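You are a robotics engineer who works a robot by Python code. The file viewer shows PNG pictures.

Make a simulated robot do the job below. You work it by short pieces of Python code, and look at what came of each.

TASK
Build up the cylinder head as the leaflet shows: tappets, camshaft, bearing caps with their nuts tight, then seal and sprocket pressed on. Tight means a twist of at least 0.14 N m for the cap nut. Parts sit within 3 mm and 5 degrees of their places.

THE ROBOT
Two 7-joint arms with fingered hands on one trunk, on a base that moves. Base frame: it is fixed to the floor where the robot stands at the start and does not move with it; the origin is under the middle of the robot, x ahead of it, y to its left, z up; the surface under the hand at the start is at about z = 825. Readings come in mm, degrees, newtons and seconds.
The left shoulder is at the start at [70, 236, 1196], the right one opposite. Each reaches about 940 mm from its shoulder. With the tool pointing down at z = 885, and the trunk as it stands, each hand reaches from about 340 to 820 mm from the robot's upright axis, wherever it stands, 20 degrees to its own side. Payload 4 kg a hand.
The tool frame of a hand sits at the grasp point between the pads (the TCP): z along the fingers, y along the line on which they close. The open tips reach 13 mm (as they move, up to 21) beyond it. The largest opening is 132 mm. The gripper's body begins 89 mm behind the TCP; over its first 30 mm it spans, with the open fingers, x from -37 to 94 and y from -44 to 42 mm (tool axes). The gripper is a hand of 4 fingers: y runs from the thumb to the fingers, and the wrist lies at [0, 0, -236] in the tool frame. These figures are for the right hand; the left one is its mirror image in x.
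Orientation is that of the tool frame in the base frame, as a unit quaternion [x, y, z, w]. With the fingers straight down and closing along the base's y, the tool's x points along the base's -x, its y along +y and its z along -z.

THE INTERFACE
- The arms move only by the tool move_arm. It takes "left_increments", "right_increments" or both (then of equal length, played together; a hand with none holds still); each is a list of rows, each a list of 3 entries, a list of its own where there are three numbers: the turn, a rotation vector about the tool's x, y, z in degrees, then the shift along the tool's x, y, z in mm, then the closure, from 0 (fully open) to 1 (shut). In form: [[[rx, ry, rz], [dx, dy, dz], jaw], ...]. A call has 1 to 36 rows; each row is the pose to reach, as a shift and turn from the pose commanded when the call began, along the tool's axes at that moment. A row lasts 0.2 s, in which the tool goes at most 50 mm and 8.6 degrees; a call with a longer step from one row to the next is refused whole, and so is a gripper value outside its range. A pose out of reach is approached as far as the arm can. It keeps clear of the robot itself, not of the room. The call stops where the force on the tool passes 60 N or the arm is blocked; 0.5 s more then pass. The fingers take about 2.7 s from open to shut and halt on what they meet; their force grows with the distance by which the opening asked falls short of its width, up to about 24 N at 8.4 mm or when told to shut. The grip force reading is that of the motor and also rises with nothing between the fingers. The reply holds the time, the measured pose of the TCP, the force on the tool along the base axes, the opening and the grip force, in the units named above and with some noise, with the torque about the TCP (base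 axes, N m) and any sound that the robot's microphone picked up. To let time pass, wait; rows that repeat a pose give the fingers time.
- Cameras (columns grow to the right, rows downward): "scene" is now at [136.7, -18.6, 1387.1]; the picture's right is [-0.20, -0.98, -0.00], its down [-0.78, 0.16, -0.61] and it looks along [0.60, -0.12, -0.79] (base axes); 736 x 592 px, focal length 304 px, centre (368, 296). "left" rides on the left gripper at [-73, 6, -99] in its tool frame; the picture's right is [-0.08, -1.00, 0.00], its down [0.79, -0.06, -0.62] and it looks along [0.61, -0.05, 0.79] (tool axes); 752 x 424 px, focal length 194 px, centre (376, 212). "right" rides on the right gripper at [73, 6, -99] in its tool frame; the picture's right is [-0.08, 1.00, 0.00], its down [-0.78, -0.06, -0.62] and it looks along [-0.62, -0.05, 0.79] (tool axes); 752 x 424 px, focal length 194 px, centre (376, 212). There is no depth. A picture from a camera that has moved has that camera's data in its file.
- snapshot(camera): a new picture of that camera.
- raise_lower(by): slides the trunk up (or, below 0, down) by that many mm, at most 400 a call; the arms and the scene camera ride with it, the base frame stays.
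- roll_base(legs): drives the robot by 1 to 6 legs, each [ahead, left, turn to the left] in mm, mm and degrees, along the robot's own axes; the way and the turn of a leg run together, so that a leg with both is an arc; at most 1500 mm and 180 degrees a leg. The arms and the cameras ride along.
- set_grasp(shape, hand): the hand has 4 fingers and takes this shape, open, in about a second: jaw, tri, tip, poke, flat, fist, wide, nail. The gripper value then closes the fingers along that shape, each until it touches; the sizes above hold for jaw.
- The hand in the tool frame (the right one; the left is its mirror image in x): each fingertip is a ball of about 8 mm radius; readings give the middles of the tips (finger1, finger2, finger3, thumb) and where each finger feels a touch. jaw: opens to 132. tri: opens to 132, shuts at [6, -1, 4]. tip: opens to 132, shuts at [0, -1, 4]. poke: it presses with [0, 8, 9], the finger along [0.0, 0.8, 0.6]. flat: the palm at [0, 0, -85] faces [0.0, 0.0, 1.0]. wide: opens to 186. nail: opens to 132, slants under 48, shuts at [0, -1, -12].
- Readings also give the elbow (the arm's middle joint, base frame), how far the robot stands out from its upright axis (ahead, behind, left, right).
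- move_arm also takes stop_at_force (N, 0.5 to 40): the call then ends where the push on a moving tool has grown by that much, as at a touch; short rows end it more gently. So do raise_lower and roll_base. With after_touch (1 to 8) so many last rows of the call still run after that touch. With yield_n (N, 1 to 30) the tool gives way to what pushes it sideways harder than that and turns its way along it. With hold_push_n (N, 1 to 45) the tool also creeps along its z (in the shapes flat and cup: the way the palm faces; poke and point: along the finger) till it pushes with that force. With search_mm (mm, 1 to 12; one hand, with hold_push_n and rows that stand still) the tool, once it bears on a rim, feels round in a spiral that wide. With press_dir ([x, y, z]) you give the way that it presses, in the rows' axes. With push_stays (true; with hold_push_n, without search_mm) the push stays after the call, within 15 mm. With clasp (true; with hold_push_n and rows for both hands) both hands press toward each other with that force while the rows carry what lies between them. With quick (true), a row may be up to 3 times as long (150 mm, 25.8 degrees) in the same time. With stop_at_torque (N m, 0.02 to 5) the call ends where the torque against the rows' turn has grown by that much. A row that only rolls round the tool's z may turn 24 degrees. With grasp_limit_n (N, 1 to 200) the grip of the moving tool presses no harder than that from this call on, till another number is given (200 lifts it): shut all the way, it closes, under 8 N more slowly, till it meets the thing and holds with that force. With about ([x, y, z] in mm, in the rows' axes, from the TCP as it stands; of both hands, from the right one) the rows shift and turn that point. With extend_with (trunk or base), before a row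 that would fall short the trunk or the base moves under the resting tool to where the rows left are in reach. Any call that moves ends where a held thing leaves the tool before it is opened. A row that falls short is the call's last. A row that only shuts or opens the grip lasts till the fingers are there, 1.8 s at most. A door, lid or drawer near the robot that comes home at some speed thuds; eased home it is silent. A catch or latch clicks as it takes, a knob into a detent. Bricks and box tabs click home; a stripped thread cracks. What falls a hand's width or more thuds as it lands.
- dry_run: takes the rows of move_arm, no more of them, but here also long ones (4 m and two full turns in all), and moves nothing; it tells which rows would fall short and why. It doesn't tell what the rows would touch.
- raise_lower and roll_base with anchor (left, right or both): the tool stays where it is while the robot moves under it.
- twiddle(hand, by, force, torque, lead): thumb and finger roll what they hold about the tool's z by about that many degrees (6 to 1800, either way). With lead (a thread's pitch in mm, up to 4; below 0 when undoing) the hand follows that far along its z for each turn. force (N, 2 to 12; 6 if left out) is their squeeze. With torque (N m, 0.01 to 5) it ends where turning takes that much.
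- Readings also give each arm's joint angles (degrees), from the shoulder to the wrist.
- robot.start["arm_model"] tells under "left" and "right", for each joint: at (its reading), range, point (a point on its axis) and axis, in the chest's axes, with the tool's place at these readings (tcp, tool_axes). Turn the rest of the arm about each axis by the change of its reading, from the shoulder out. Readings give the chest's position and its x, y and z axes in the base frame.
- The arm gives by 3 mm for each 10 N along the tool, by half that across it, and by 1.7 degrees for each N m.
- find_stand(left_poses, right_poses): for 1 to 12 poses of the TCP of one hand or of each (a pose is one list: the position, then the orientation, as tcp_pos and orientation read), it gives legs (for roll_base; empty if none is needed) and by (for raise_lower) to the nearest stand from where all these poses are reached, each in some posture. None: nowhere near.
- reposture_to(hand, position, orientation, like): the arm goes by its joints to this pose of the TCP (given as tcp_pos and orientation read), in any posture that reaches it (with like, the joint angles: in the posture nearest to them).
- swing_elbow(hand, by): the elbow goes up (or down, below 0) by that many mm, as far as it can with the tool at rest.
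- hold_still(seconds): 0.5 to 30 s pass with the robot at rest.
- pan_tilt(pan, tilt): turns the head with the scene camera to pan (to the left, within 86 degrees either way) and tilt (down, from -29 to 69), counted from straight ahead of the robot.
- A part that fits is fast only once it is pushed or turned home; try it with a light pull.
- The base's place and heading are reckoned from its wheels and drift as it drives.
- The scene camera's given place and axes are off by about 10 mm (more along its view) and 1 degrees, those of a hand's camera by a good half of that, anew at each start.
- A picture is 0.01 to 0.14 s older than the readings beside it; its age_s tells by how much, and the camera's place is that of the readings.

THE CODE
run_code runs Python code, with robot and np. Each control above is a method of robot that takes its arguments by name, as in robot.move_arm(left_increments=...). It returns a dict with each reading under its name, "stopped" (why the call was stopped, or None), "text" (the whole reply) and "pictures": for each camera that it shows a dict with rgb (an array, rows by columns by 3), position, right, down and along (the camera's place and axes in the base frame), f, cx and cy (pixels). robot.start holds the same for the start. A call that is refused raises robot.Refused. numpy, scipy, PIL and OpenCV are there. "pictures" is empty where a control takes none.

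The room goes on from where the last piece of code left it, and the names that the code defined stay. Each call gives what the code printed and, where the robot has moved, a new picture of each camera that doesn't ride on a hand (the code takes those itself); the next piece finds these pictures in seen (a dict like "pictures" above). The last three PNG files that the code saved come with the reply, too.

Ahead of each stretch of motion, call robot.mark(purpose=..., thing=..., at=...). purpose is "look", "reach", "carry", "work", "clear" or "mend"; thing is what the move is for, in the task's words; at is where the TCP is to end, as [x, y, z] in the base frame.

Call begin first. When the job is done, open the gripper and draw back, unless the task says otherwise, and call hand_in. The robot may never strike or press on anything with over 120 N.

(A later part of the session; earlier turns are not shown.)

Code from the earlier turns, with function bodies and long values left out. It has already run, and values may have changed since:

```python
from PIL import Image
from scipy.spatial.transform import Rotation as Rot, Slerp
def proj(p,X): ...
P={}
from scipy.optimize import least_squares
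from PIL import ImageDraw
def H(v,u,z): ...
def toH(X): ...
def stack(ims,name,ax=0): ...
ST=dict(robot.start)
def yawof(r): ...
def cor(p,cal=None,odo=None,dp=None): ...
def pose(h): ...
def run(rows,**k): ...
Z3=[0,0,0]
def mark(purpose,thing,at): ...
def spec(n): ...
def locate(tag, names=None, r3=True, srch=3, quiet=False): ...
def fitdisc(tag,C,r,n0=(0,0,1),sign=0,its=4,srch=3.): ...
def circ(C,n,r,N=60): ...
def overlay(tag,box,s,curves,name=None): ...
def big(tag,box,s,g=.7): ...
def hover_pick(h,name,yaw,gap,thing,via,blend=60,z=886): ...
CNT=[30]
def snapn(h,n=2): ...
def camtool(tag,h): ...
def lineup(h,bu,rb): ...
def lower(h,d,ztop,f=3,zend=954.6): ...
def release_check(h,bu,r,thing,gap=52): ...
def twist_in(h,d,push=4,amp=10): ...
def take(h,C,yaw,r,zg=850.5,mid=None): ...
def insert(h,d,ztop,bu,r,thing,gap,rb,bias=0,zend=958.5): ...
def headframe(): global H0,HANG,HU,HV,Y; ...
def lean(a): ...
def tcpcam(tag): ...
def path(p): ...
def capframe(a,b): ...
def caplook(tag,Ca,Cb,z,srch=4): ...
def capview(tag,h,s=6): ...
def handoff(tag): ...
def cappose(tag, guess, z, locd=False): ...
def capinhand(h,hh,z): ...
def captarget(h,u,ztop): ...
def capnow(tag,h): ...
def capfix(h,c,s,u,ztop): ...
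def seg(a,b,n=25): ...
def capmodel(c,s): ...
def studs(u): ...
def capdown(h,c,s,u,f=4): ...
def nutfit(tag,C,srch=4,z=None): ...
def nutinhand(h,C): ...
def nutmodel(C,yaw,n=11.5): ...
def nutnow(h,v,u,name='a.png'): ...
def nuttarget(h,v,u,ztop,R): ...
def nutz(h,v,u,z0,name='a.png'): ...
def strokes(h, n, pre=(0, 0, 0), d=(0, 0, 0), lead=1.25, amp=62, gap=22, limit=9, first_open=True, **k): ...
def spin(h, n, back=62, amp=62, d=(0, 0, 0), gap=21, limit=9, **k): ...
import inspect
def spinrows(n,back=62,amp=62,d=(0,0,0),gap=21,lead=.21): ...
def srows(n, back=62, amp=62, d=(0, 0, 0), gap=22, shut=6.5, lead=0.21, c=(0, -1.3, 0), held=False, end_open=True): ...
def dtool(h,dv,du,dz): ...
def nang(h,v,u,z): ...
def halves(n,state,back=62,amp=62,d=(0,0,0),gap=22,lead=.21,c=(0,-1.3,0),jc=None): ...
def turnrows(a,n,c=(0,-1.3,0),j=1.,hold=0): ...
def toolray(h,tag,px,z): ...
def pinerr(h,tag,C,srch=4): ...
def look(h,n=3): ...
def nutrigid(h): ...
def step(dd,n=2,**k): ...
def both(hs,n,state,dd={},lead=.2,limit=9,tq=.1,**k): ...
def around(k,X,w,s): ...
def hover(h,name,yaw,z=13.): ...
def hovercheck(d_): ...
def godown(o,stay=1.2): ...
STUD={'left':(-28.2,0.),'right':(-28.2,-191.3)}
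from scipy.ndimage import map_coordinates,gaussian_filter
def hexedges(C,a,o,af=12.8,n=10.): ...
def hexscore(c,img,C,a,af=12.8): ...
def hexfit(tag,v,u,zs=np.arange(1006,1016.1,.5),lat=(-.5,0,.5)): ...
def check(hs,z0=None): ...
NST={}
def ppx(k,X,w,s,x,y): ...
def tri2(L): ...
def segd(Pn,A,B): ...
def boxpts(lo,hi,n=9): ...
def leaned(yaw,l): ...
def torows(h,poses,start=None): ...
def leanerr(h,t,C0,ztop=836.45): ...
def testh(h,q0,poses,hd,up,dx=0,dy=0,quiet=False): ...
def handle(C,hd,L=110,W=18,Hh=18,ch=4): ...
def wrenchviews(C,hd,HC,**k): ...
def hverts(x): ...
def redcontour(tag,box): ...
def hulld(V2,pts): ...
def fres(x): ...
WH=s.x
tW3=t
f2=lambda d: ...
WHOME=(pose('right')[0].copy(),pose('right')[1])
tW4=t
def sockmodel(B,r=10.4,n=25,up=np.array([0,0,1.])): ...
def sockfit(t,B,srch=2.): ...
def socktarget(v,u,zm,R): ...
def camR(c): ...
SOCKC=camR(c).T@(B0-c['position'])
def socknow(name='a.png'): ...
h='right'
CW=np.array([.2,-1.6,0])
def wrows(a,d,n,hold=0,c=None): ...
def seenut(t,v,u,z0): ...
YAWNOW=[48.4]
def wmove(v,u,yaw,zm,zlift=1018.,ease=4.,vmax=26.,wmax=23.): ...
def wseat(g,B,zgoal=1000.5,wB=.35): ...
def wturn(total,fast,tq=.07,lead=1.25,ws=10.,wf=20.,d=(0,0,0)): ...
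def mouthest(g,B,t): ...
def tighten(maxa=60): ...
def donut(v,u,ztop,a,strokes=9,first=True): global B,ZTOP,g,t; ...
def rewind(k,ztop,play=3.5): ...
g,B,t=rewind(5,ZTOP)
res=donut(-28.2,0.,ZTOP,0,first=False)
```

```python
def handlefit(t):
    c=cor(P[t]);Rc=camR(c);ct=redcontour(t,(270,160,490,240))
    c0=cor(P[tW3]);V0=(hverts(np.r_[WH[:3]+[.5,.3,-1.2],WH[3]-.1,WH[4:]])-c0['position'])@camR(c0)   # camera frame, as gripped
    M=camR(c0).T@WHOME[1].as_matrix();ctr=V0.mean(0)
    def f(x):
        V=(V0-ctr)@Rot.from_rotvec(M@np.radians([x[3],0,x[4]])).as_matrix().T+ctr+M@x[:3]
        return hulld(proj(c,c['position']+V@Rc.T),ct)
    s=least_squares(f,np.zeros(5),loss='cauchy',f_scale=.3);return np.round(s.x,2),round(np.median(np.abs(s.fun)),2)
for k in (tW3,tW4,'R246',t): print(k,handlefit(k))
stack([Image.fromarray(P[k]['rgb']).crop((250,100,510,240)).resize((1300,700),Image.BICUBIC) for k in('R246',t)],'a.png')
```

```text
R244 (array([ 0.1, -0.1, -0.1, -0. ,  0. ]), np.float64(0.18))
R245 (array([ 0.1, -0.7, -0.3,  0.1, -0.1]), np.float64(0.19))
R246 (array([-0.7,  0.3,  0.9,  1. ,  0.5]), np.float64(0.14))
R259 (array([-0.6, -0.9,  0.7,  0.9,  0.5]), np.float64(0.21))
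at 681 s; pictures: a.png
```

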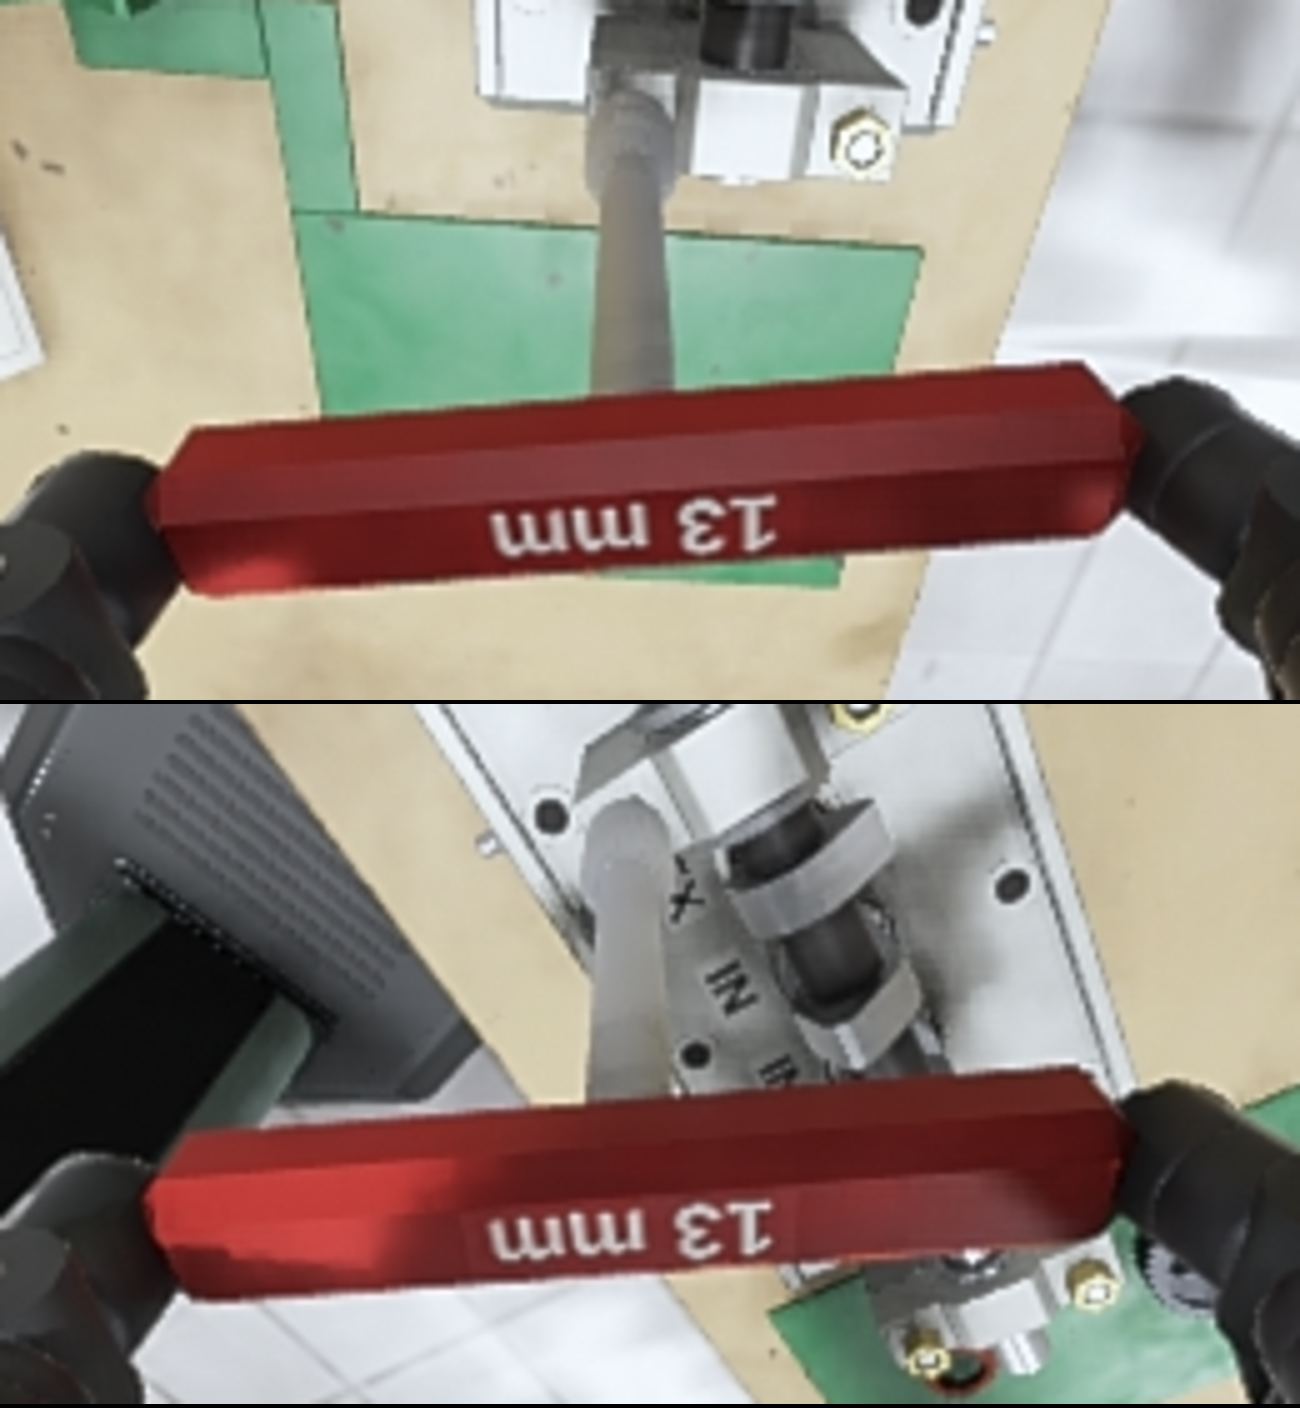

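```python
mark('mend','cap nut',pose(h)[0])
rows=[[Z3,[0,0,-2.5],1.],[Z3,[0,0,-4.5],1.]]+[[rv,(np.array(s_)+[0,0,-4.5]).tolist(),1.] for rv,s_,_ in wrows(-18,(0,0,0),2)]
r=run({h:rows});YAWNOW[0]=yawof(pose(h)[1])%360;print(YAWNOW)
NST[(-28.2,0)]=(1010.3,19.);g,B,t=socknow()
c=cor(P[t]);X=H(-28.2,0,1010.3);px=proj(c,X[None])[0]
overlay(t,(int(px[0])-16,int(px[1])-18,int(px[0])+16,int(px[1])+10),28,nutmodel(X,19+30,10),'b.png')
```

```text
[right] t=682.0 pos [ 474.9 -104.6 1159.8] (meas [-0.5  0.1  0.6]) H [ -25.7   -1.3 1159.8] yaw -101.5 z [-0.004, 0.002, -1.0] F [0.3, -1.1, -1.4] T [0.01, 0.0, -0.01] gap 105.2 grip 19.8 q [135, 19, -129, 120, -50, 26, -151]
   > right_touch: [-, [0.1, 51.2, 4.6], -, [0.3, -58.1, 3.6]]
[np.float64(258.48439852032715)]
mouth [ -29.5   -1.1 1016.4] to go [1.3 1.1] | fitted [ -29.4   -0.3 1016.4] 0.65 99 px [375.8 126. ]
at 682 s; pictures: scene, a.png, b.png
```

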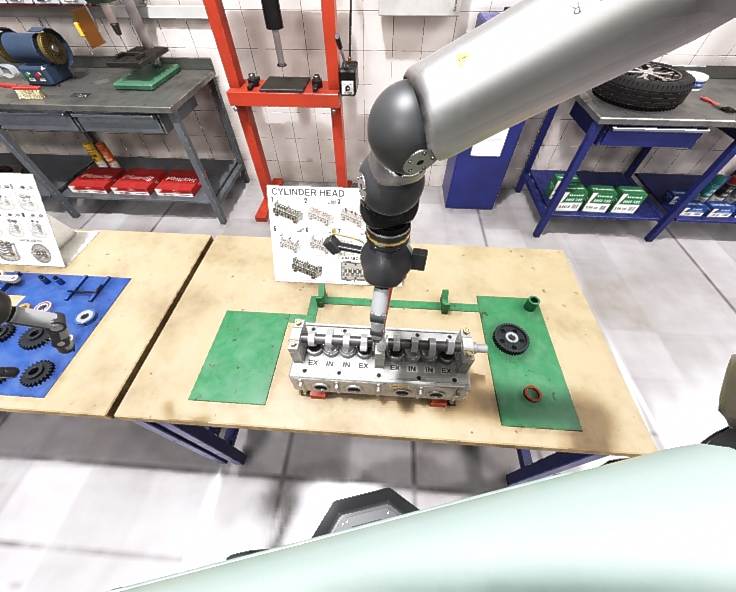

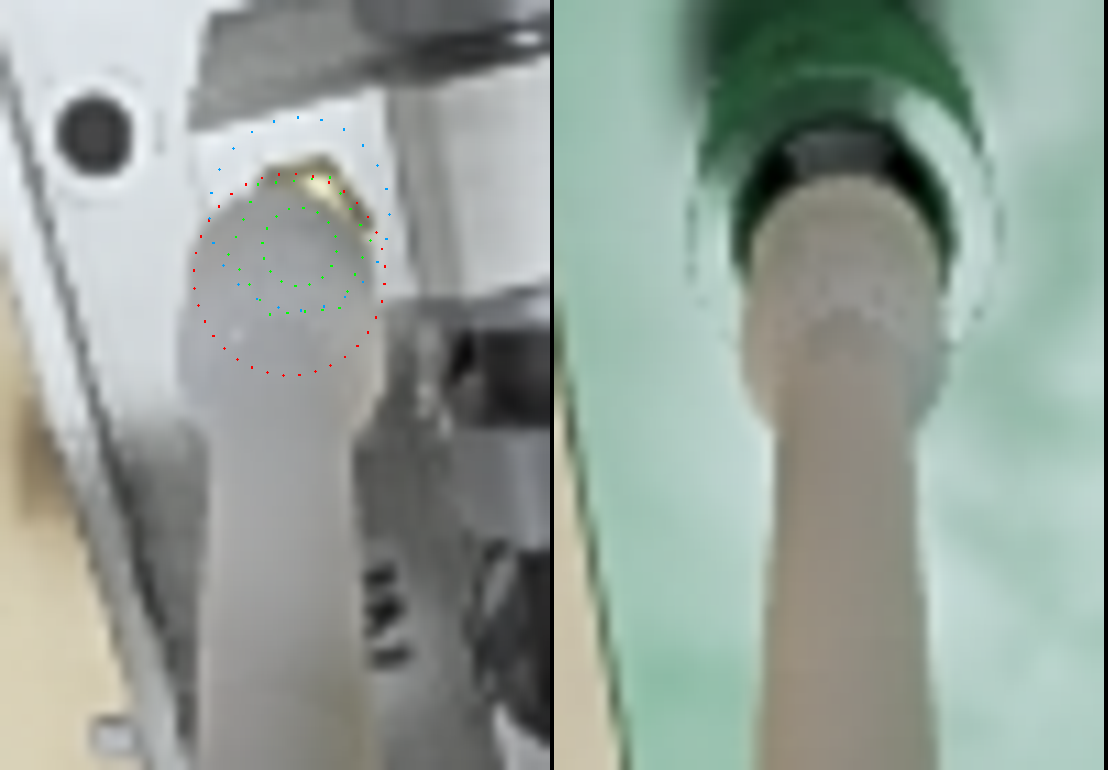

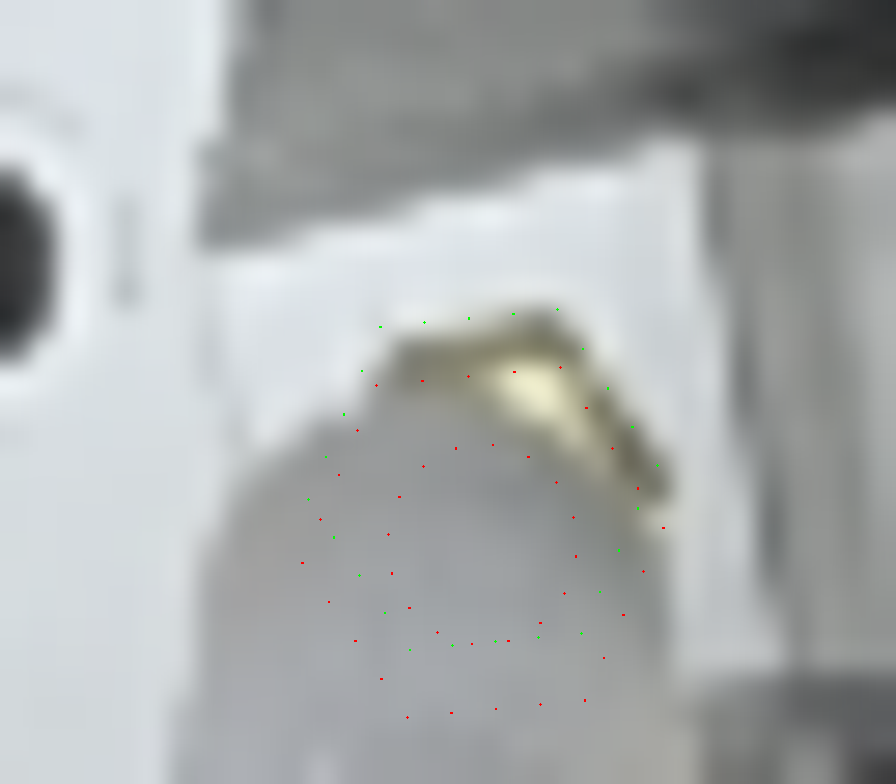

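```python
c4=cor(P[tW4]);M4=camR(c4).T@WHOME[1].as_matrix()      # tool axes in the camera frame
SOCKC0=SOCKC.copy()
def outline(dx,dy,rs=9.9,ls=22.,rsh=6.0):
    Bc=SOCKC0+M4@np.array([dx,dy,0]);top=SOCKC0-M4[:,2]*141+M4@np.array([0,dy*.5,0]);ax=(top-Bc)/np.linalg.norm(top-Bc)
    w=-Bc-(-Bc@ax)*ax;w/=np.linalg.norm(w);s=np.cross(ax,w);pts=[];nr=[]
    for th in np.radians(np.arange(-85,86,10)):
        d=np.cos(th)*w+np.sin(th)*s;pts.append(Bc+rs*d);nr.append(d)
    for sg in(-1,1):
        for z in np.linspace(3,ls,4): pts.append(Bc+ax*z+sg*rs*s);nr.append(sg*s)
        for th in np.radians((105,120,135)):
            d=np.cos(th)*w+sg*np.sin(th)*s;pts.append(Bc+ax*ls+rs*d);nr.append(d)
        for z in np.linspace(58,105,6): pts.append(Bc+ax*z+sg*rsh*s);nr.append(sg*s)
    pts=np.array(pts);nr=np.array(nr);pr=lambda X:X[:,:2]/X[:,2:]*c4['f']+[c4['cx'],c4['cy']]
    p=pr(pts);n=pr(pts+nr*.5)-p;n/=np.linalg.norm(n,axis=1)[:,None];return p,n,Bc
def oscore(img,p,n):
    g_=lambda Y:np.stack([map_coordinates(img[...,k],[Y[:,1],Y[:,0]],order=1) for k in range(3)],-1)
    return np.sqrt(np.linalg.norm(g_(p+n*.7)-g_(p-n*.7),axis=-1)+2).mean()
def sockswing(t,rng=3.5,**k):
    img=P[t]['rgb'][:200].astype(float);best=(0,0,0)
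    for dx in np.arange(-rng,rng+.1,.25):
        for dy in np.arange(-2.5,2.6,.25):
            s=oscore(img,*outline(dx,dy,**k)[:2])
            if s>best[0]:best=(s,dx,dy)
    return best
img=P[tW4]['rgb'].astype(float)
print(max((round(oscore(img,*outline(0,dy,rs,ls,rsh)[:2]),2),dy,rs,ls,rsh) for dy in(-.25,0,.25) for rs in(9.6,9.8,10) for ls in(16,18,20,22,24) for rsh in(5.6,5.8,6,6.2)))
for k in range(245,CNT[0]+1): print(k,np.round(sockswing('R%d'%k),2))
```

```text
(np.float64(9.71), -0.25, 10, 24, 5.8)
245 [ 9.5  0.  -0.2]
246 [ 7.3 -0.5 -0.2]
247 [ 7.4 -0.5 -0.2]
248 [ 7.9 -0.5 -0.2]
249 [ 7.2 -0.8 -0.5]
250 [ 8.1 -1.5 -0.2]
251 [ 7.6 -1.5 -0.2]
252 [ 8.5 -0.5 -0.2]
253 [ 8.6  1.  -0.2]
254 [7.2 0.8 0.5]
255 [ 8.2 -0.2  0. ]
256 [ 8.  -2.2  0.5]
257 [ 8.1 -1.  -0.2]
258 [ 7.7 -0.8 -0.5]
259 [ 8.1 -1.  -1. ]
260 [ 8.  -1.2 -1. ]
at 682 s; pictures: none, as the robot has not moved
```

```python
def socknow(name='a.png'):
    h='right';v,u=STUD[h];t=snapn(h,4);locate(t,quiet=True);c=cor(P[t]);kk=dict(rs=10.,ls=24.,rsh=5.8)
    s,dx,dy=sockswing(t,**kk);p_,n_,Bc=outline(dx,dy,**kk);g=c['position']+camR(c)@Bc
    print('mouth',toH(g),'to go',np.round(np.array([v,u])-toH(g)[:2],1),'swing',dx,dy,round(s,1))
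    box=(351,103,401,173);im=overlay(t,box,11,[circ(H(v,u,997.6),(0,0,1),9.9,24)]);dr=ImageDraw.Draw(im)
    for x,y in (p_-box[:2]+.5)*11: dr.ellipse([x-1,y-1,x+1,y+1],fill=(0,255,0))
    im.save(name);global CW;CW=np.array([.2+dx,-1.6+dy,0]);return toH(g),toH(g),t
def rewind(k,ztop,play=3.5):
    rise=(ztop+5.5)-(pose(h)[0][2]-143.6);A=play+60*k;rows=[[[0,0,-play],[0,0,-rise*f],1.] for f in(.12,.6,.95,1)]
    n=int(np.ceil(60*k/23.2))
    for i in range(1,n+1):
        a=-play-60*k*i/n;Rr=Rot.from_euler('z',a,degrees=True);rows.append([[0,0,a],(CW-Rr.apply(CW)+[0,0,-rise]).tolist(),1.])
    r=run({h:rows});YAWNOW[0]+=A
    return socknow()
g,B,t=socknow()
res=donut(-28.2,0.,1010.2,0,first=False);print(res)
```

```text
mouth [ -30.7   -2.2 1016.4] to go [2.5 2.2] swing -1.25 -1.0 8.1
[right] t=683.6 pos [ 476.9 -104.5 1154.2] (meas [0. 0. 0.]) H [ -23.7   -1.  1154.2] yaw -101.6 z [-0.004, -0.001, -1.0] F [-0.6, 0.5, -0.9] T [0.0, 0.02, -0.01] gap 105.1 grip 19.5 q [134, 18, -130, 119, -50, 26, -151]
   > right_touch: [-, [0.3, 51.5, 5.0], -, [-0.3, -57.9, 3.3]]
   > stopped in row 5 (right hand): the force on the tool changed by as much as was asked; the commanded pose now lies on the row's line, as far along as the tool got
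   STOPPED stopped in row 5 (right hand): the force on the tool changed by as much as was asked; the commanded pose now lies on the row's line, as far along as the tool got
   mouth about 1010.8
not seated
mouth [ -27.5    0.1 1010.3] to go [-0.7 -0.1] swing -1.25 -1.25 8.3
noseat
at 684 s; pictures: scene, a.png
```

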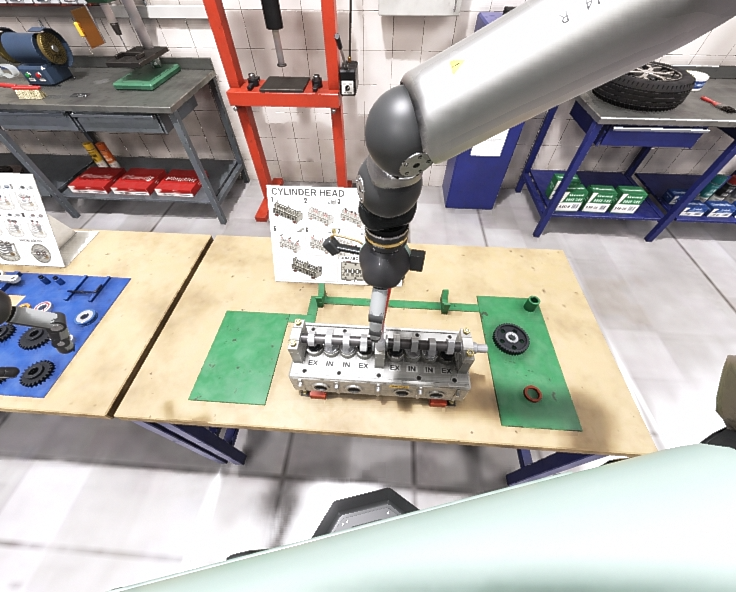

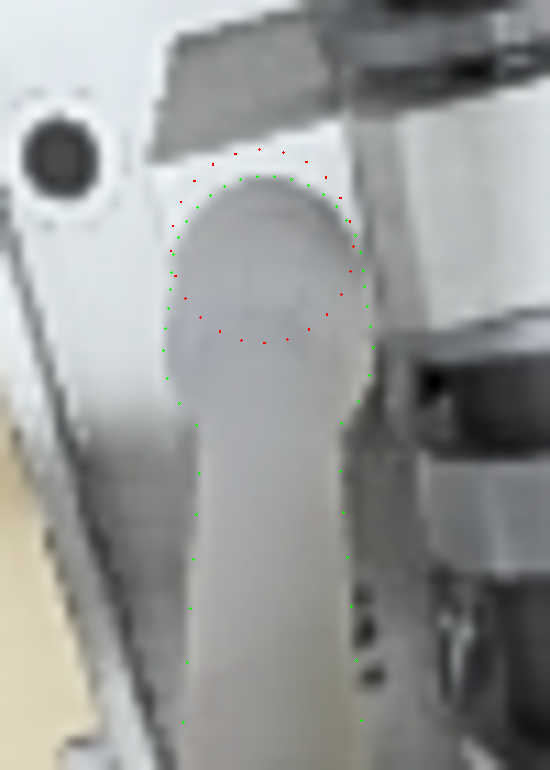

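```python
def wiggle(g):
    e=np.array(STUD[h])-g[:2];d=dtool(h,e[0],e[1],0);d[2]=0;z0=pose(h)[0][2];y0=yawof(pose(h)[1])
    rows=[[[0,0,a],(d*f).tolist(),1.] for a,f in((-2,.5),(-4,1),(-2,1),(2,1),(6,1),(10,1),(14,1),(14,1),(14,1))]
    r=run({h:rows},hold_push_n=3,stop_at_torque=.1);YAWNOW[0]-=(y0-yawof(pose(h)[1])+180)%360-180
    zm=g[2]-(z0-pose(h)[0][2]);print('   mouth about',round(zm,1));return zm
mark('work','cap nut',H(-28.2,0,1146));zm=wiggle(g);g,B,t=socknow()
```

```text
[right] t=685.8 pos [ 475.5 -102.4 1148.4] (meas [0. 0. 0.]) H [ -25.2    1.  1148.4] yaw -115.2 z [-0.0, 0.004, -1.0] F [-0.1, -0.6, 0.2] T [0.0, -0.03, 0.01] gap 105.1 grip 19.8 q [132, 19, -128, 120, -52, 24, -137]
   > left_mean force: [0.11, -0.12, -0.02]
   > right_mean force: [0.69, -0.26, -0.76]
   > right_touch: [-, [1.0, 51.9, 5.1], -, [0.2, -57.5, 4.3]]
   mouth about 1004.5
mouth [ -28.3   -0.4 1003.7] to go [0.1 0.4] swing -3.25 -1.0 8.6
at 686 s; pictures: scene, a.png
```

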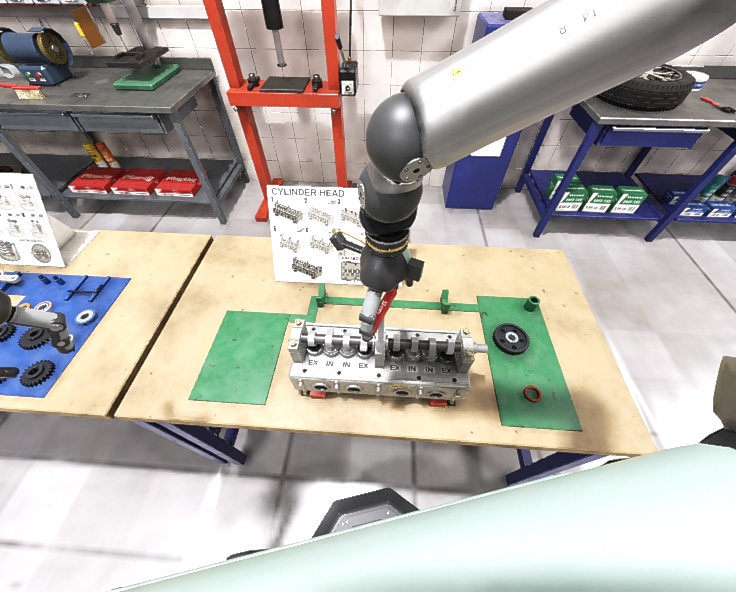

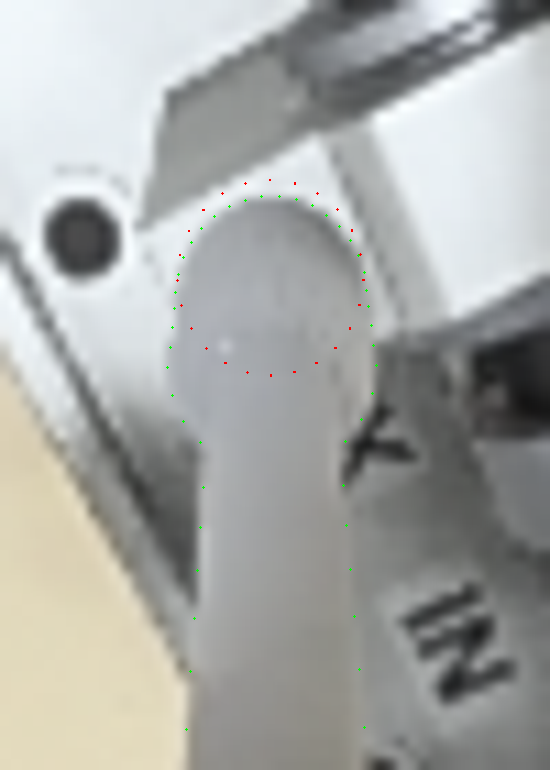

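```python
def donut(v,u,ztop,a,strokes=9,first=True,seated=False):
    global g,B,t,ZTOP,CW
    STUD[h]=(v,u);ZTOP=ztop
    if first:
        yaw=a+60*np.floor((262-a)/60);mark('carry','socket wrench',H(v,u,ztop+148))
        rows=wmove(v,u,yaw,ztop+4,zlift=max(1018,ztop+6));r=run({h:rows});YAWNOW[0]=yaw
        g,B,t=socknow()
    mark('work','cap nut',H(v,u,1144))
    for s in range(strokes):
        if not(seated and s==0):
            if np.abs(np.array([v,u])-g[:2]).max()>3.2: print('too far off');return 'off'
            if np.abs(np.array([v,u])-g[:2]).max()>1.3 and g[2]>ZTOP+3:      # trim first, while still clear of the nut
                e=np.array([v,u])-g[:2];r=step({h:(e[0],e[1],ZTOP+2-g[2])},2);g,B,t=socknow()
            zm,r=wseat(g,B,ZTOP-7.2)
            if zm>ZTOP-4.5:
                g,B,t=socknow();zm=wiggle(g)
                if zm>ZTOP-4.: print('not seated');g,B,t=socknow();return 'noseat'
            g,B,t=socknow()
        dx=CW[0]-.2;CW=np.array([.2+.25*dx,CW[1],0])
        tot=min(304,YAWNOW[0]+60);dy,r=wturn(tot,tot-8,tq=.09,d=(.75*dx,0,float(np.clip(g[2]-(ZTOP-7.6),0,2))),wf=22.)
        ZTOP-=max(0,dy-4)/360*1.25;print('   nut top about',round(ZTOP,2))
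        if r['stopped']: return 'stop'
        need=(ZTOP-1007.7)/1.25*360;k=5 if need>130 else 4
        while YAWNOW[0]+3.5+60*k>266:k-=1
        g,B,t=rewind(k,max(ZTOP,1008.2))
    return 'more'
res=donut(-28.2,0.,1010.2,0,first=False,seated=True);print(res)
```

```text
[right] t=689.3 pos [ 474.5 -102.5 1146.1] (meas [0. 0. 0.]) H [ -26.2    0.8 1146.1] yaw -59.2 z [0.004, 0.007, -1.0] F [-0.5, 0.3, -3.6] T [-0.02, 0.0, 0.03] gap 105.2 grip 20.0 q [117, 26, -110, 118, -72, 18, 162]
   > right_touch: [-, [-0.3, 52.1, 5.4], -, [-0.3, -58.3, 4.5]]
   turned 304 yaw now -59.1
   nut top about 1009.16
[right] t=693.2 pos [ 474.8 -105.4 1158.4] (meas [-0.4 -0.3  0.1]) H [ -25.8   -2.  1158.4] yaw -115.8 z [0.0, 0.006, -1.0] F [0.4, -0.1, -2.1] T [-0.01, 0.0, 0.02] gap 105.2 grip 20.3 q [134, 19, -129, 120, -51, 26, -137]
   > right_touch: [-, [-0.1, 51.6, 4.9], -, [-0.5, -57.7, 4.4]]
mouth [ -29.6   -1.6 1015.6] to go [1.4 1.6] swing -1.25 -1.0 8.3
[right] t=693.9 pos [ 476.5 -104.5 1153.7] (meas [ 0.2 -0.7 -0.2]) H [ -24.1   -1.1 1153.7] yaw -115.9 z [-0.001, 0.006, -1.0] F [0.3, 0.0, -1.5] T [-0.01, 0.0, 0.0] gap 105.2 grip 19.9 q [134, 19, -129, 120, -51, 25, -136]
   > right_touch: [-, [0.3, 52.0, 5.9], -, [-0.1, -58.5, 4.4]]
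mouth [ -28.1   -0.5 1011.3] to go [-0.1  0.5] swing -1.5 -1.0 8.4
[right] t=695.5 pos [ 476.4 -104.2 1144.6] (meas [-0.  -0.3  0.3]) H [ -24.2   -0.8 1144.6] yaw -115.9 z [-0.002, 0.005, -1.0] F [-0.5, 0.1, -1.5] T [0.0, 0.01, 0.05] gap 105.2 grip 19.9 q [132, 19, -130, 120, -50, 24, -136]
   > right_touch: [-, [-0.1, 51.6, 4.8], -, [-0.1, -57.7, 3.6]]
   mouth about 1002.2
mouth [ -28.3   -0.1 1000.2] to go [0.1 0.1] swing -2.0 -1.0 8.1
[right] t=698.7 pos [ 473.6 -100.3 1144.4] (meas [0. 0. 0.]) H [ -27.2    2.9 1144.4] yaw -6.2 z [-0.002, 0.004, -1.0] F [-0.7, -0.3, -2.4] T [-0.02, -0.03, -0.29] gap 105.2 grip 19.9 q [118, 25, -112, 118, -70, 18, 110]
   > right_touch: [-, [0.4, 52.3, 5.4], -, [0.6, -58.7, 1.9]]
   > stopped in row 14 (right hand): the torque grew by the amount asked; the commanded pose is now the measured one
   STOPPED stopped in row 14 (right hand): the torque grew by the amount asked; the commanded pose is now the measured one
   turned 250 yaw now -5.9
   nut top about 1008.3
stop
at 699 s; pictures: scene, a.png
```

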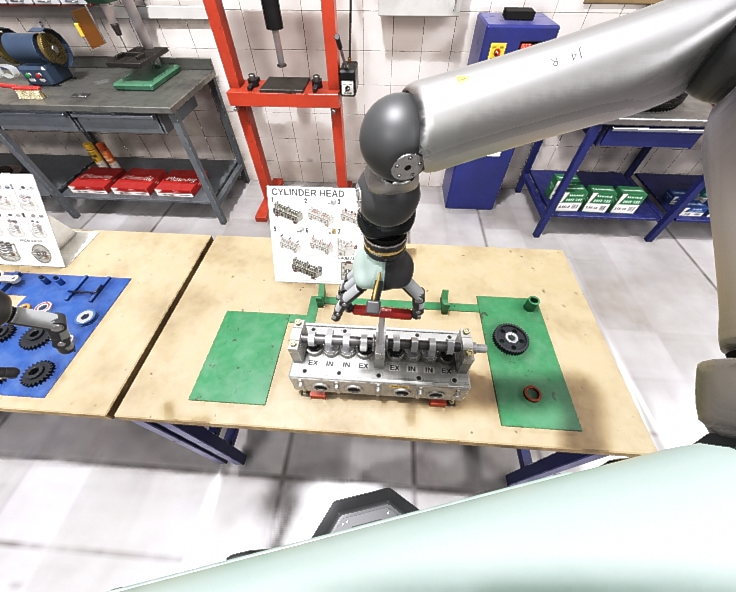

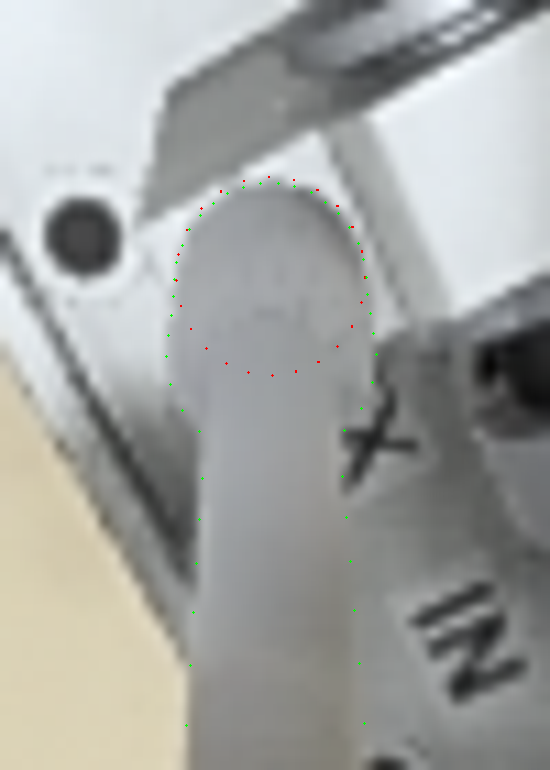

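```python
y0=yawof(pose(h)[1]);r=run({h:wrows(6,(0,0,0),3)});YAWNOW[0]-=(y0-yawof(pose(h)[1])+180)%360-180
tq=tighten();print(ST['text'][ST['text'].find('head pan'):])
```

```text
[right] t=699.7 pos [ 474.2 -100.8 1144.8] (meas [ 0.4 -0.4  0.5]) H [ -26.6    2.5 1144.8] yaw -12.1 z [-0.003, 0.005, -1.0] F [0.0, -0.3, -2.4] T [-0.02, -0.01, -0.02] gap 105.2 grip 20.2 q [118, 26, -111, 118, -70, 18, 115]
   > right_touch: [-, [0.6, 51.4, 5.4], -, [-0.1, -57.2, 3.9]]
[right] t=700.9 pos [ 474.5 -101.3 1145. ] (meas [0. 0. 0.]) H [ -26.3    2.  1145. ] yaw -18.8 z [0.001, 0.004, -1.0] F [-0.1, -0.5, -2.2] T [0.11, -0.03, 0.1] gap 105.2 grip 20.8 q [117, 26, -110, 118, -72, 18, 122]
   > right_touch: [-, [0.3, 52.5, 5.4], -, [-0.1, -58.2, 1.9]]
   > stopped in row 5 (right hand): the torque grew by the amount asked; the commanded pose is now the measured one
   STOPPED stopped in row 5 (right hand): the torque grew by the amount asked; the commanded pose is now the measured one
   slow turn 6.7
[right] t=702.1 pos [ 474.5  -99.9 1144.6] (meas [0. 0. 0.]) H [ -26.4    3.4 1144.6] yaw -20.5 z [0.0, 0.002, -1.0] F [-0.2, -0.6, -1.3] T [0.0, 0.02, 0.34] gap 105.1 grip 20.4 q [117, 26, -110, 118, -72, 18, 124]
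   > left_mean force: [0.72, 0.88, -0.35]
   > right_mean force: [0.47, 1.04, -1.45]
   > right_touch: [-, [0.4, 51.3, 4.6], -, [-0.2, -57.5, 4.0]]
   > stopped in row 4 (right hand): the torque grew by the amount asked; the commanded pose is now the measured one
   STOPPED stopped in row 4 (right hand): the torque grew by the amount asked; the commanded pose is now the measured one
   nip 1.8 lasting torque 0.34
head pan, tilt: [-11.6, 52.2]
stopped in row 4 (right hand): the torque grew by the amount asked; the commanded pose is now the measured one
at 702 s; pictures: scene
```

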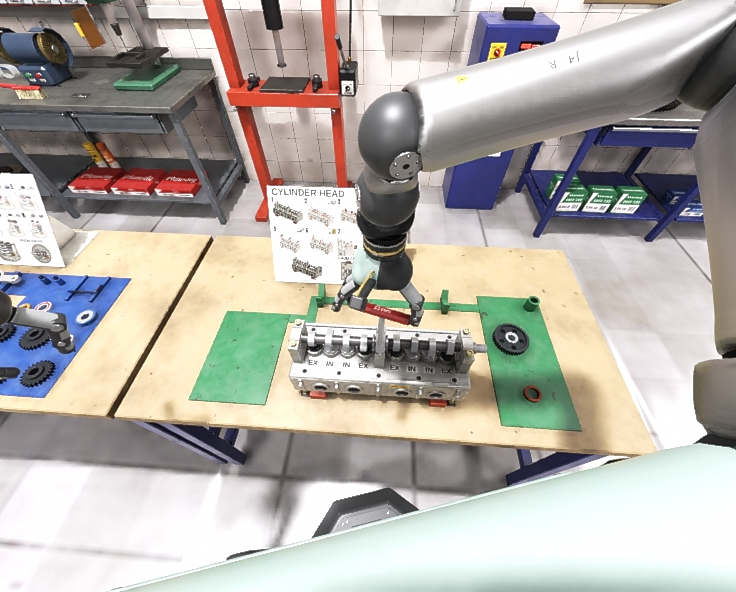

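```python
src=inspect.getsource(donut).replace("wturn(tot,tot-8,tq=.09,","wturn(tot,min(tot-8,(ZTOP-1007.7)/1.25*360-260),tq=.08,ws=9.5,")
exec(src)
WOFF=np.array([.3,-.3,0]);SOCK=np.array([-1.,-2.6,143.1])
res=donut(28.2,0.,1012.8,47,strokes=2);print(res)
print('middle near nut',hexfit(t,-28.2,0.,zs=np.arange(1005,1012,.5)))
```

```text
[right] t=706.0 pos [ 531.2 -107.7 1162. ] (meas [-0.4  0.3  0.4]) H [  30.7   -0.9 1162. ] yaw -133.4 z [-0.0, 0.002, -1.0] F [-0.7, 0.4, -1.8] T [0.03, -0.02, -0.01] gap 105.1 grip 20.2 q [129, 21, -128, 110, -58, 27, -130]
   > right_touch: [-, [0.4, 52.1, 5.4], -, [0.1, -58.1, 4.3]]
mouth [  28.    -0.2 1018.2] to go [0.2 0.2] swing -0.5 -0.5 8.1
[right] t=707.8 pos [ 531.2 -107.6 1148.5] (meas [-0.3 -0.1 -0.9]) H [  30.7   -0.8 1148.5] yaw -133.6 z [0.001, 0.001, -1.0] F [0.7, 0.2, -1.9] T [0.0, 0.0, -0.02] gap 105.1 grip 19.9 q [128, 20, -128, 110, -57, 25, -129]
   > right_touch: [-, [0.1, 52.5, 4.9], -, [0.2, -57.8, 4.3]]
   mouth about 1004.7
mouth [  27.8   -0.1 1004.4] to go [0.4 0.1] swing -0.5 -0.5 8.3
[right] t=711.3 pos [ 531.1 -106.8 1150.5] (meas [0. 0. 0.]) H [  30.5    0.  1150.5] yaw -60.8 z [-0.001, 0.003, -1.0] F [0.6, -0.2, -1.8] T [0.04, 0.0, 0.0] gap 105.0 grip 19.9 q [118, 25, -114, 107, -71, 20, 153]
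   > right_touch: [-, [-0.3, 53.4, 5.5], -, [0.5, -57.3, 4.1]]
   turned 287 yaw now -60.2
   nut top about 1011.82
[right] t=715.3 pos [ 531.3 -108.4 1160.3] (meas [ 0.3  0.4 -0.7]) H [  30.9   -1.6 1160.3] yaw -117.2 z [-0.002, 0.005, -1.0] F [-0.1, -0.3, -1.9] T [0.01, -0.01, -0.02] gap 105.0 grip 20.3 q [130, 20, -130, 110, -54, 28, -145]
   > right_touch: [-, [-0.4, 52.8, 3.8], -, [-0.3, -57.4, 4.3]]
mouth [  28.4    0.6 1016.4] to go [-0.2 -0.6] swing 0.0 0.25 8.4
[right] t=717.0 pos [ 531.1 -108.7 1148. ] (meas [ 0.1  0.3 -0.5]) H [  30.7   -1.9 1148. ] yaw -117.2 z [-0.003, 0.006, -1.0] F [0.5, -0.3, -2.2] T [-0.02, 0.04, -0.01] gap 105.0 grip 19.6 q [129, 20, -130, 110, -54, 26, -145]
   > right_touch: [-, [-0.1, 52.8, 4.3], -, [-0.1, -57.2, 4.3]]
   mouth about 1004.1
mouth [  27.7   -0.6 1004.1] to go [0.5 0.6] swing -0.5 0.0 8.6
[right] t=720.5 pos [ 530.1 -107.9 1147.7] (meas [0. 0. 0.]) H [  29.6   -1.1 1147.7] yaw -60.3 z [-0.003, 0.006, -1.0] F [0.9, 0.2, -1.5] T [0.04, -0.1, 0.03] gap 105.2 grip 20.6 q [116, 26, -112, 107, -73, 19, 152]
   > right_touch: [-, [-0.5, 53.0, 4.1], -, [-0.5, -56.8, 4.2]]
   turned 303 yaw now -59.8
   nut top about 1010.78
[right] t=724.3 pos [ 530.9 -109.6 1160.5] (meas [ 0.7 -0.2  0.7]) H [  30.5   -2.8 1160.5] yaw -116.9 z [-0.003, 0.005, -1.0] F [0.8, 0.2, -1.6] T [0.01, 0.01, 0.0] gap 105.2 grip 19.9 q [131, 20, -130, 110, -54, 28, -145]
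   > right_touch: [-, [-0.2, 52.9, 5.0], -, [0.2, -57.0, 4.6]]
mouth [  27.9   -1.8 1017.1] to go [0.3 1.8] swing -0.5 0.0 7.5
more
middle near nut (np.float64(1008.75), np.float64(42.0), np.float64(7.9714844010270065), 0)
at 724 s; pictures: scene, a.png
```

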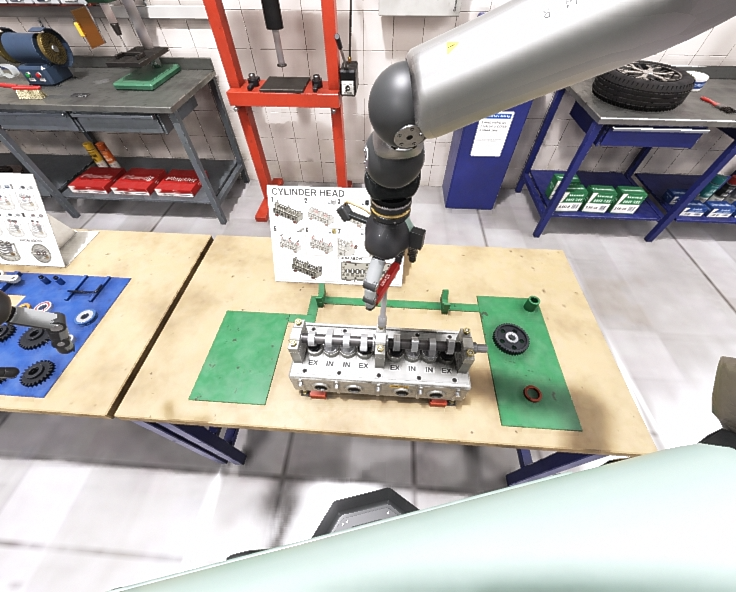

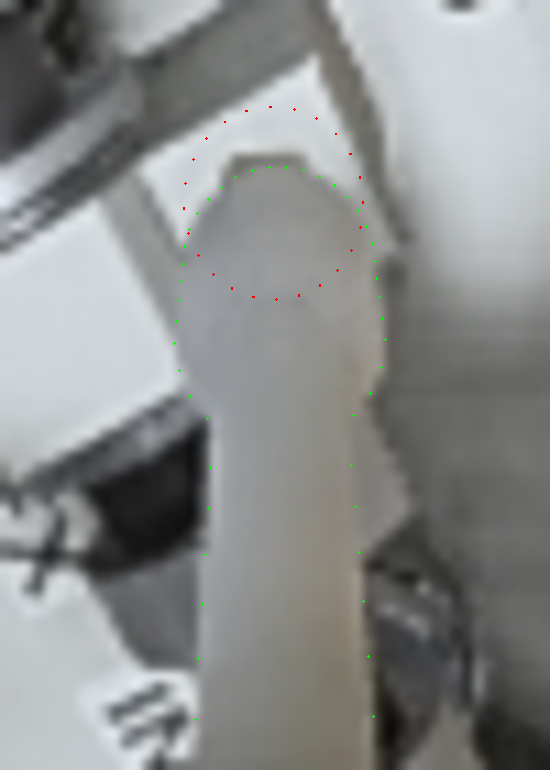

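```python
def finish(res):
    global g,B,t
    if res!='stop': return None
    if ST['right_ft_torque'][2]<-.08:
        y0=yawof(pose(h)[1]);run({h:wrows(6,(0,0,0),3)});YAWNOW[0]-=(y0-yawof(pose(h)[1])+180)%360-180
    if ST['right_joint angles'][6]>135: print('little wrist room left');return 'room'
    return tighten()
res=donut(28.2,0.,ZTOP,0,strokes=5,first=False);print(res,finish(res))
```

```text
[right] t=724.9 pos [ 532.  -107.7 1156.4] (meas [0.7 0.1 0.2]) H [  31.5   -0.9 1156.4] yaw -116.9 z [-0.003, 0.003, -1.0] F [-0.4, 0.5, -2.4] T [0.0, 0.01, 0.0] gap 105.2 grip 20.5 q [130, 19, -130, 110, -54, 28, -145]
   > right_touch: [-, [-0.1, 53.3, 5.0], -, [-0.1, -56.9, 3.9]]
mouth [  29.2   -0.2 1012.9] to go [-1.   0.2] swing -0.5 0.0 8.8
[right] t=726.4 pos [ 530.9 -107.  1147.3] (meas [-0.   0.4  0.1]) H [  30.4   -0.2 1147.3] yaw -116.9 z [-0.003, 0.002, -1.0] F [0.0, -0.3, -1.0] T [0.01, 0.02, 0.02] gap 105.2 grip 19.6 q [129, 19, -131, 110, -54, 26, -145]
   > right_touch: [-, [0.2, 52.9, 5.4], -, [0.6, -57.1, 4.7]]
   mouth about 1003.7
mouth [  27.7   -0.1 1002.8] to go [0.5 0.1] swing -1.0 0.0 8.4
[right] t=729.9 pos [ 529.7 -105.8 1146.8] (meas [0. 0. 0.]) H [  29.1    0.9 1146.8] yaw -60.4 z [0.006, 0.006, -1.0] F [0.8, 1.2, -1.5] T [0.01, -0.07, 0.0] gap 105.2 grip 19.9 q [116, 26, -112, 108, -73, 19, 153]
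   > right_touch: [-, [0.1, 52.9, 4.2], -, [-0.1, -57.4, 3.6]]
   turned 303 yaw now -59.7
   nut top about 1009.74
[right] t=733.8 pos [ 530.  -107.4 1158.5] (meas [ 0.2 -0.1 -0.3]) H [  29.4   -0.7 1158.5] yaw -117.1 z [0.002, 0.005, -1.0] F [-0.6, -0.1, -1.1] T [0.0, 0.03, -0.03] gap 105.2 grip 20.2 q [131, 19, -131, 110, -54, 28, -144]
   > right_touch: [-, [-0.4, 53.4, 4.7], -, [0.8, -57.1, 4.3]]
mouth [  27.2    0.3 1014.1] to go [ 1.  -0.3] swing -0.5 0.0 8.7
[right] t=735.4 pos [ 530.7 -108.4 1146.6] (meas [-0.3 -0.6 -0.4]) H [  30.2   -1.6 1146.6] yaw -117.2 z [-0.001, 0.005, -1.0] F [0.1, 0.4, -2.1] T [0.0, 0.07, 0.01] gap 105.1 grip 19.8 q [130, 19, -131, 110, -53, 26, -144]
   > right_touch: [-, [-0.2, 52.6, 4.3], -, [0.5, -56.9, 3.8]]
   mouth about 1002.2
mouth [  28.2   -0.3 1002.8] to go [0.  0.3] swing -0.5 -0.25 8.2
[right] t=738.9 pos [ 531.3 -107.6 1146.9] (meas [0. 0. 0.]) H [  30.8   -0.8 1146.9] yaw -60.8 z [0.001, 0.002, -1.0] F [-0.2, 0.0, -2.2] T [0.02, 0.0, 0.02] gap 105.2 grip 19.7 q [117, 25, -113, 107, -72, 19, 153]
   > right_touch: [-, [0.4, 52.9, 4.8], -, [0.2, -56.7, 5.0]]
   turned 304 yaw now -59.9
   nut top about 1008.7
[right] t=742.6 pos [ 530.3 -109.1 1158.4] (meas [-0.9  0.2  0.7]) H [  29.9   -2.4 1158.4] yaw -117.4 z [0.001, 0.001, -1.0] F [0.1, 0.0, -2.0] T [-0.01, 0.0, 0.0] gap 105.2 grip 20.2 q [129, 20, -128, 110, -57, 27, -145]
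   > right_touch: [-, [-0.3, 52.6, 4.8], -, [0.9, -57.3, 3.9]]
mouth [  27.    -2.5 1013.1] to go [1.2 2.5] swing -1.5 -0.25 8.0
[right] t=743.4 pos [ 532.  -106.7 1155.4] (meas [ 0.3  0.  -0.6]) H [  31.4    0.2 1155.4] yaw -117.5 z [-0.0, 0.001, -1.0] F [-0.4, -0.2, -1.6] T [0.04, -0.02, -0.01] gap 105.2 grip 20.3 q [128, 20, -128, 109, -56, 26, -146]
   > right_touch: [-, [-0.8, 53.0, 4.5], -, [-0.2, -56.8, 3.8]]
mouth [  28.9    1.  1010.7] to go [-0.7 -1. ] swing -1.5 0.0 8.2
[right] t=744.8 pos [ 531.8 -106.2 1153.3] (meas [0. 0. 0.]) H [  31.2    0.7 1153.3] yaw -117.6 z [-0.001, 0.002, -1.0] F [-0.4, -0.1, -1.3] T [-0.04, 0.0, 0.03] gap 104.3 grip 19.9 q [128, 20, -128, 109, -57, 26, -145]
   > right_touch: [-, [0.6, 52.0, 4.3], -, [-0.1, -57.1, 3.9]]
   > stopped in row 5 (right hand): the force on the tool changed by as much as was asked; the commanded pose now lies on the row's line, as far along as the tool got
   STOPPED stopped in row 5 (right hand): the force on the tool changed by as much as was asked; the commanded pose now lies on the row's line, as far along as the tool got
   mouth about 1008.6
mouth [  27.4   -0.1 1009.1] to go [0.8 0.1] swing -2.25 -0.5 8.0
[right] t=746.8 pos [ 531.4 -106.9 1147.2] (meas [0. 0. 0.]) H [  30.8   -0.1 1147.2] yaw -131.3 z [-0.001, 0.002, -1.0] F [0.1, 0.5, 0.2] T [-0.04, -0.04, 0.03] gap 104.3 grip 19.9 q [126, 21, -126, 109, -58, 25, -132]
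   > left_mean force: [-0.13, -0.08, 0.31]
   > right_mean force: [-0.12, -0.33, -0.15]
   > right_touch: [-, [0.3, 52.2, 5.5], -, [0.1, -57.9, 4.4]]
   mouth about 1003.0
mouth [  27.8   -0.1 1003.8] to go [0.4 0.1] swing -3.0 -0.25 8.5
[right] t=749.9 pos [ 528.  -108.1 1146.1] (meas [0. 0. 0.]) H [  27.5   -1.5 1146.1] yaw -241.8 z [-0.002, 0.001, -1.0] F [-0.8, 0.1, -1.5] T [-0.02, 0.06, -0.04] gap 104.3 grip 20.3 q [117, 25, -114, 108, -71, 20, -25]
   > right_touch: [-, [0.3, 51.9, 5.1], -, [0.6, -58.7, 3.5]]
   > stopped in row 14 (right hand): the torque grew by the amount asked; the commanded pose is now the measured one
   STOPPED stopped in row 14 (right hand): the torque grew by the amount asked; the commanded pose is now the measured one
   turned 110 yaw now 119.5
   nut top about 1008.33
[right] t=754.2 pos [ 527.1 -106.9 1145. ] (meas [0. 0. 0.]) H [  26.6   -0.3 1145. ] yaw -267.0 z [-0.006, 0.003, -1.0] F [0.2, -0.5, -1.5] T [0.0, 0.0, 0.07] gap 104.3 grip 20.2 q [117, 25, -114, 108, -71, 20, 0]
   > right_touch: [-, [0.3, 53.1, 5.0], -, [0.1, -58.6, 4.2]]
   > stopped in row 11 (right hand): the torque grew by the amount asked; the commanded pose is now the measured one
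   STOPPED stopped in row 11 (right hand): the torque grew by the amount asked; the commanded pose is now the measured one
   slow turn 25.2
[right] t=755.2 pos [ 526.5 -106.5 1146.3] (meas [0. 0. 0.]) H [  25.9    0.  1146.3] yaw -269.7 z [-0.004, 0.007, -1.0] F [0.0, 0.7, -0.8] T [0.01, -0.04, 0.21] gap 104.3 grip 20.0 q [117, 26, -114, 108, -71, 20, 3]
   > left_mean force: [-0.22, -0.3, 0.02]
   > right_mean force: [-0.35, 0.05, -1.4]
   > right_touch: [-, [0.4, 51.9, 5.8], -, [-0.5, -57.3, 3.6]]
   nip 2.7 lasting torque 0.21
stop 0.21
at 755 s; pictures: scene, a.png
```

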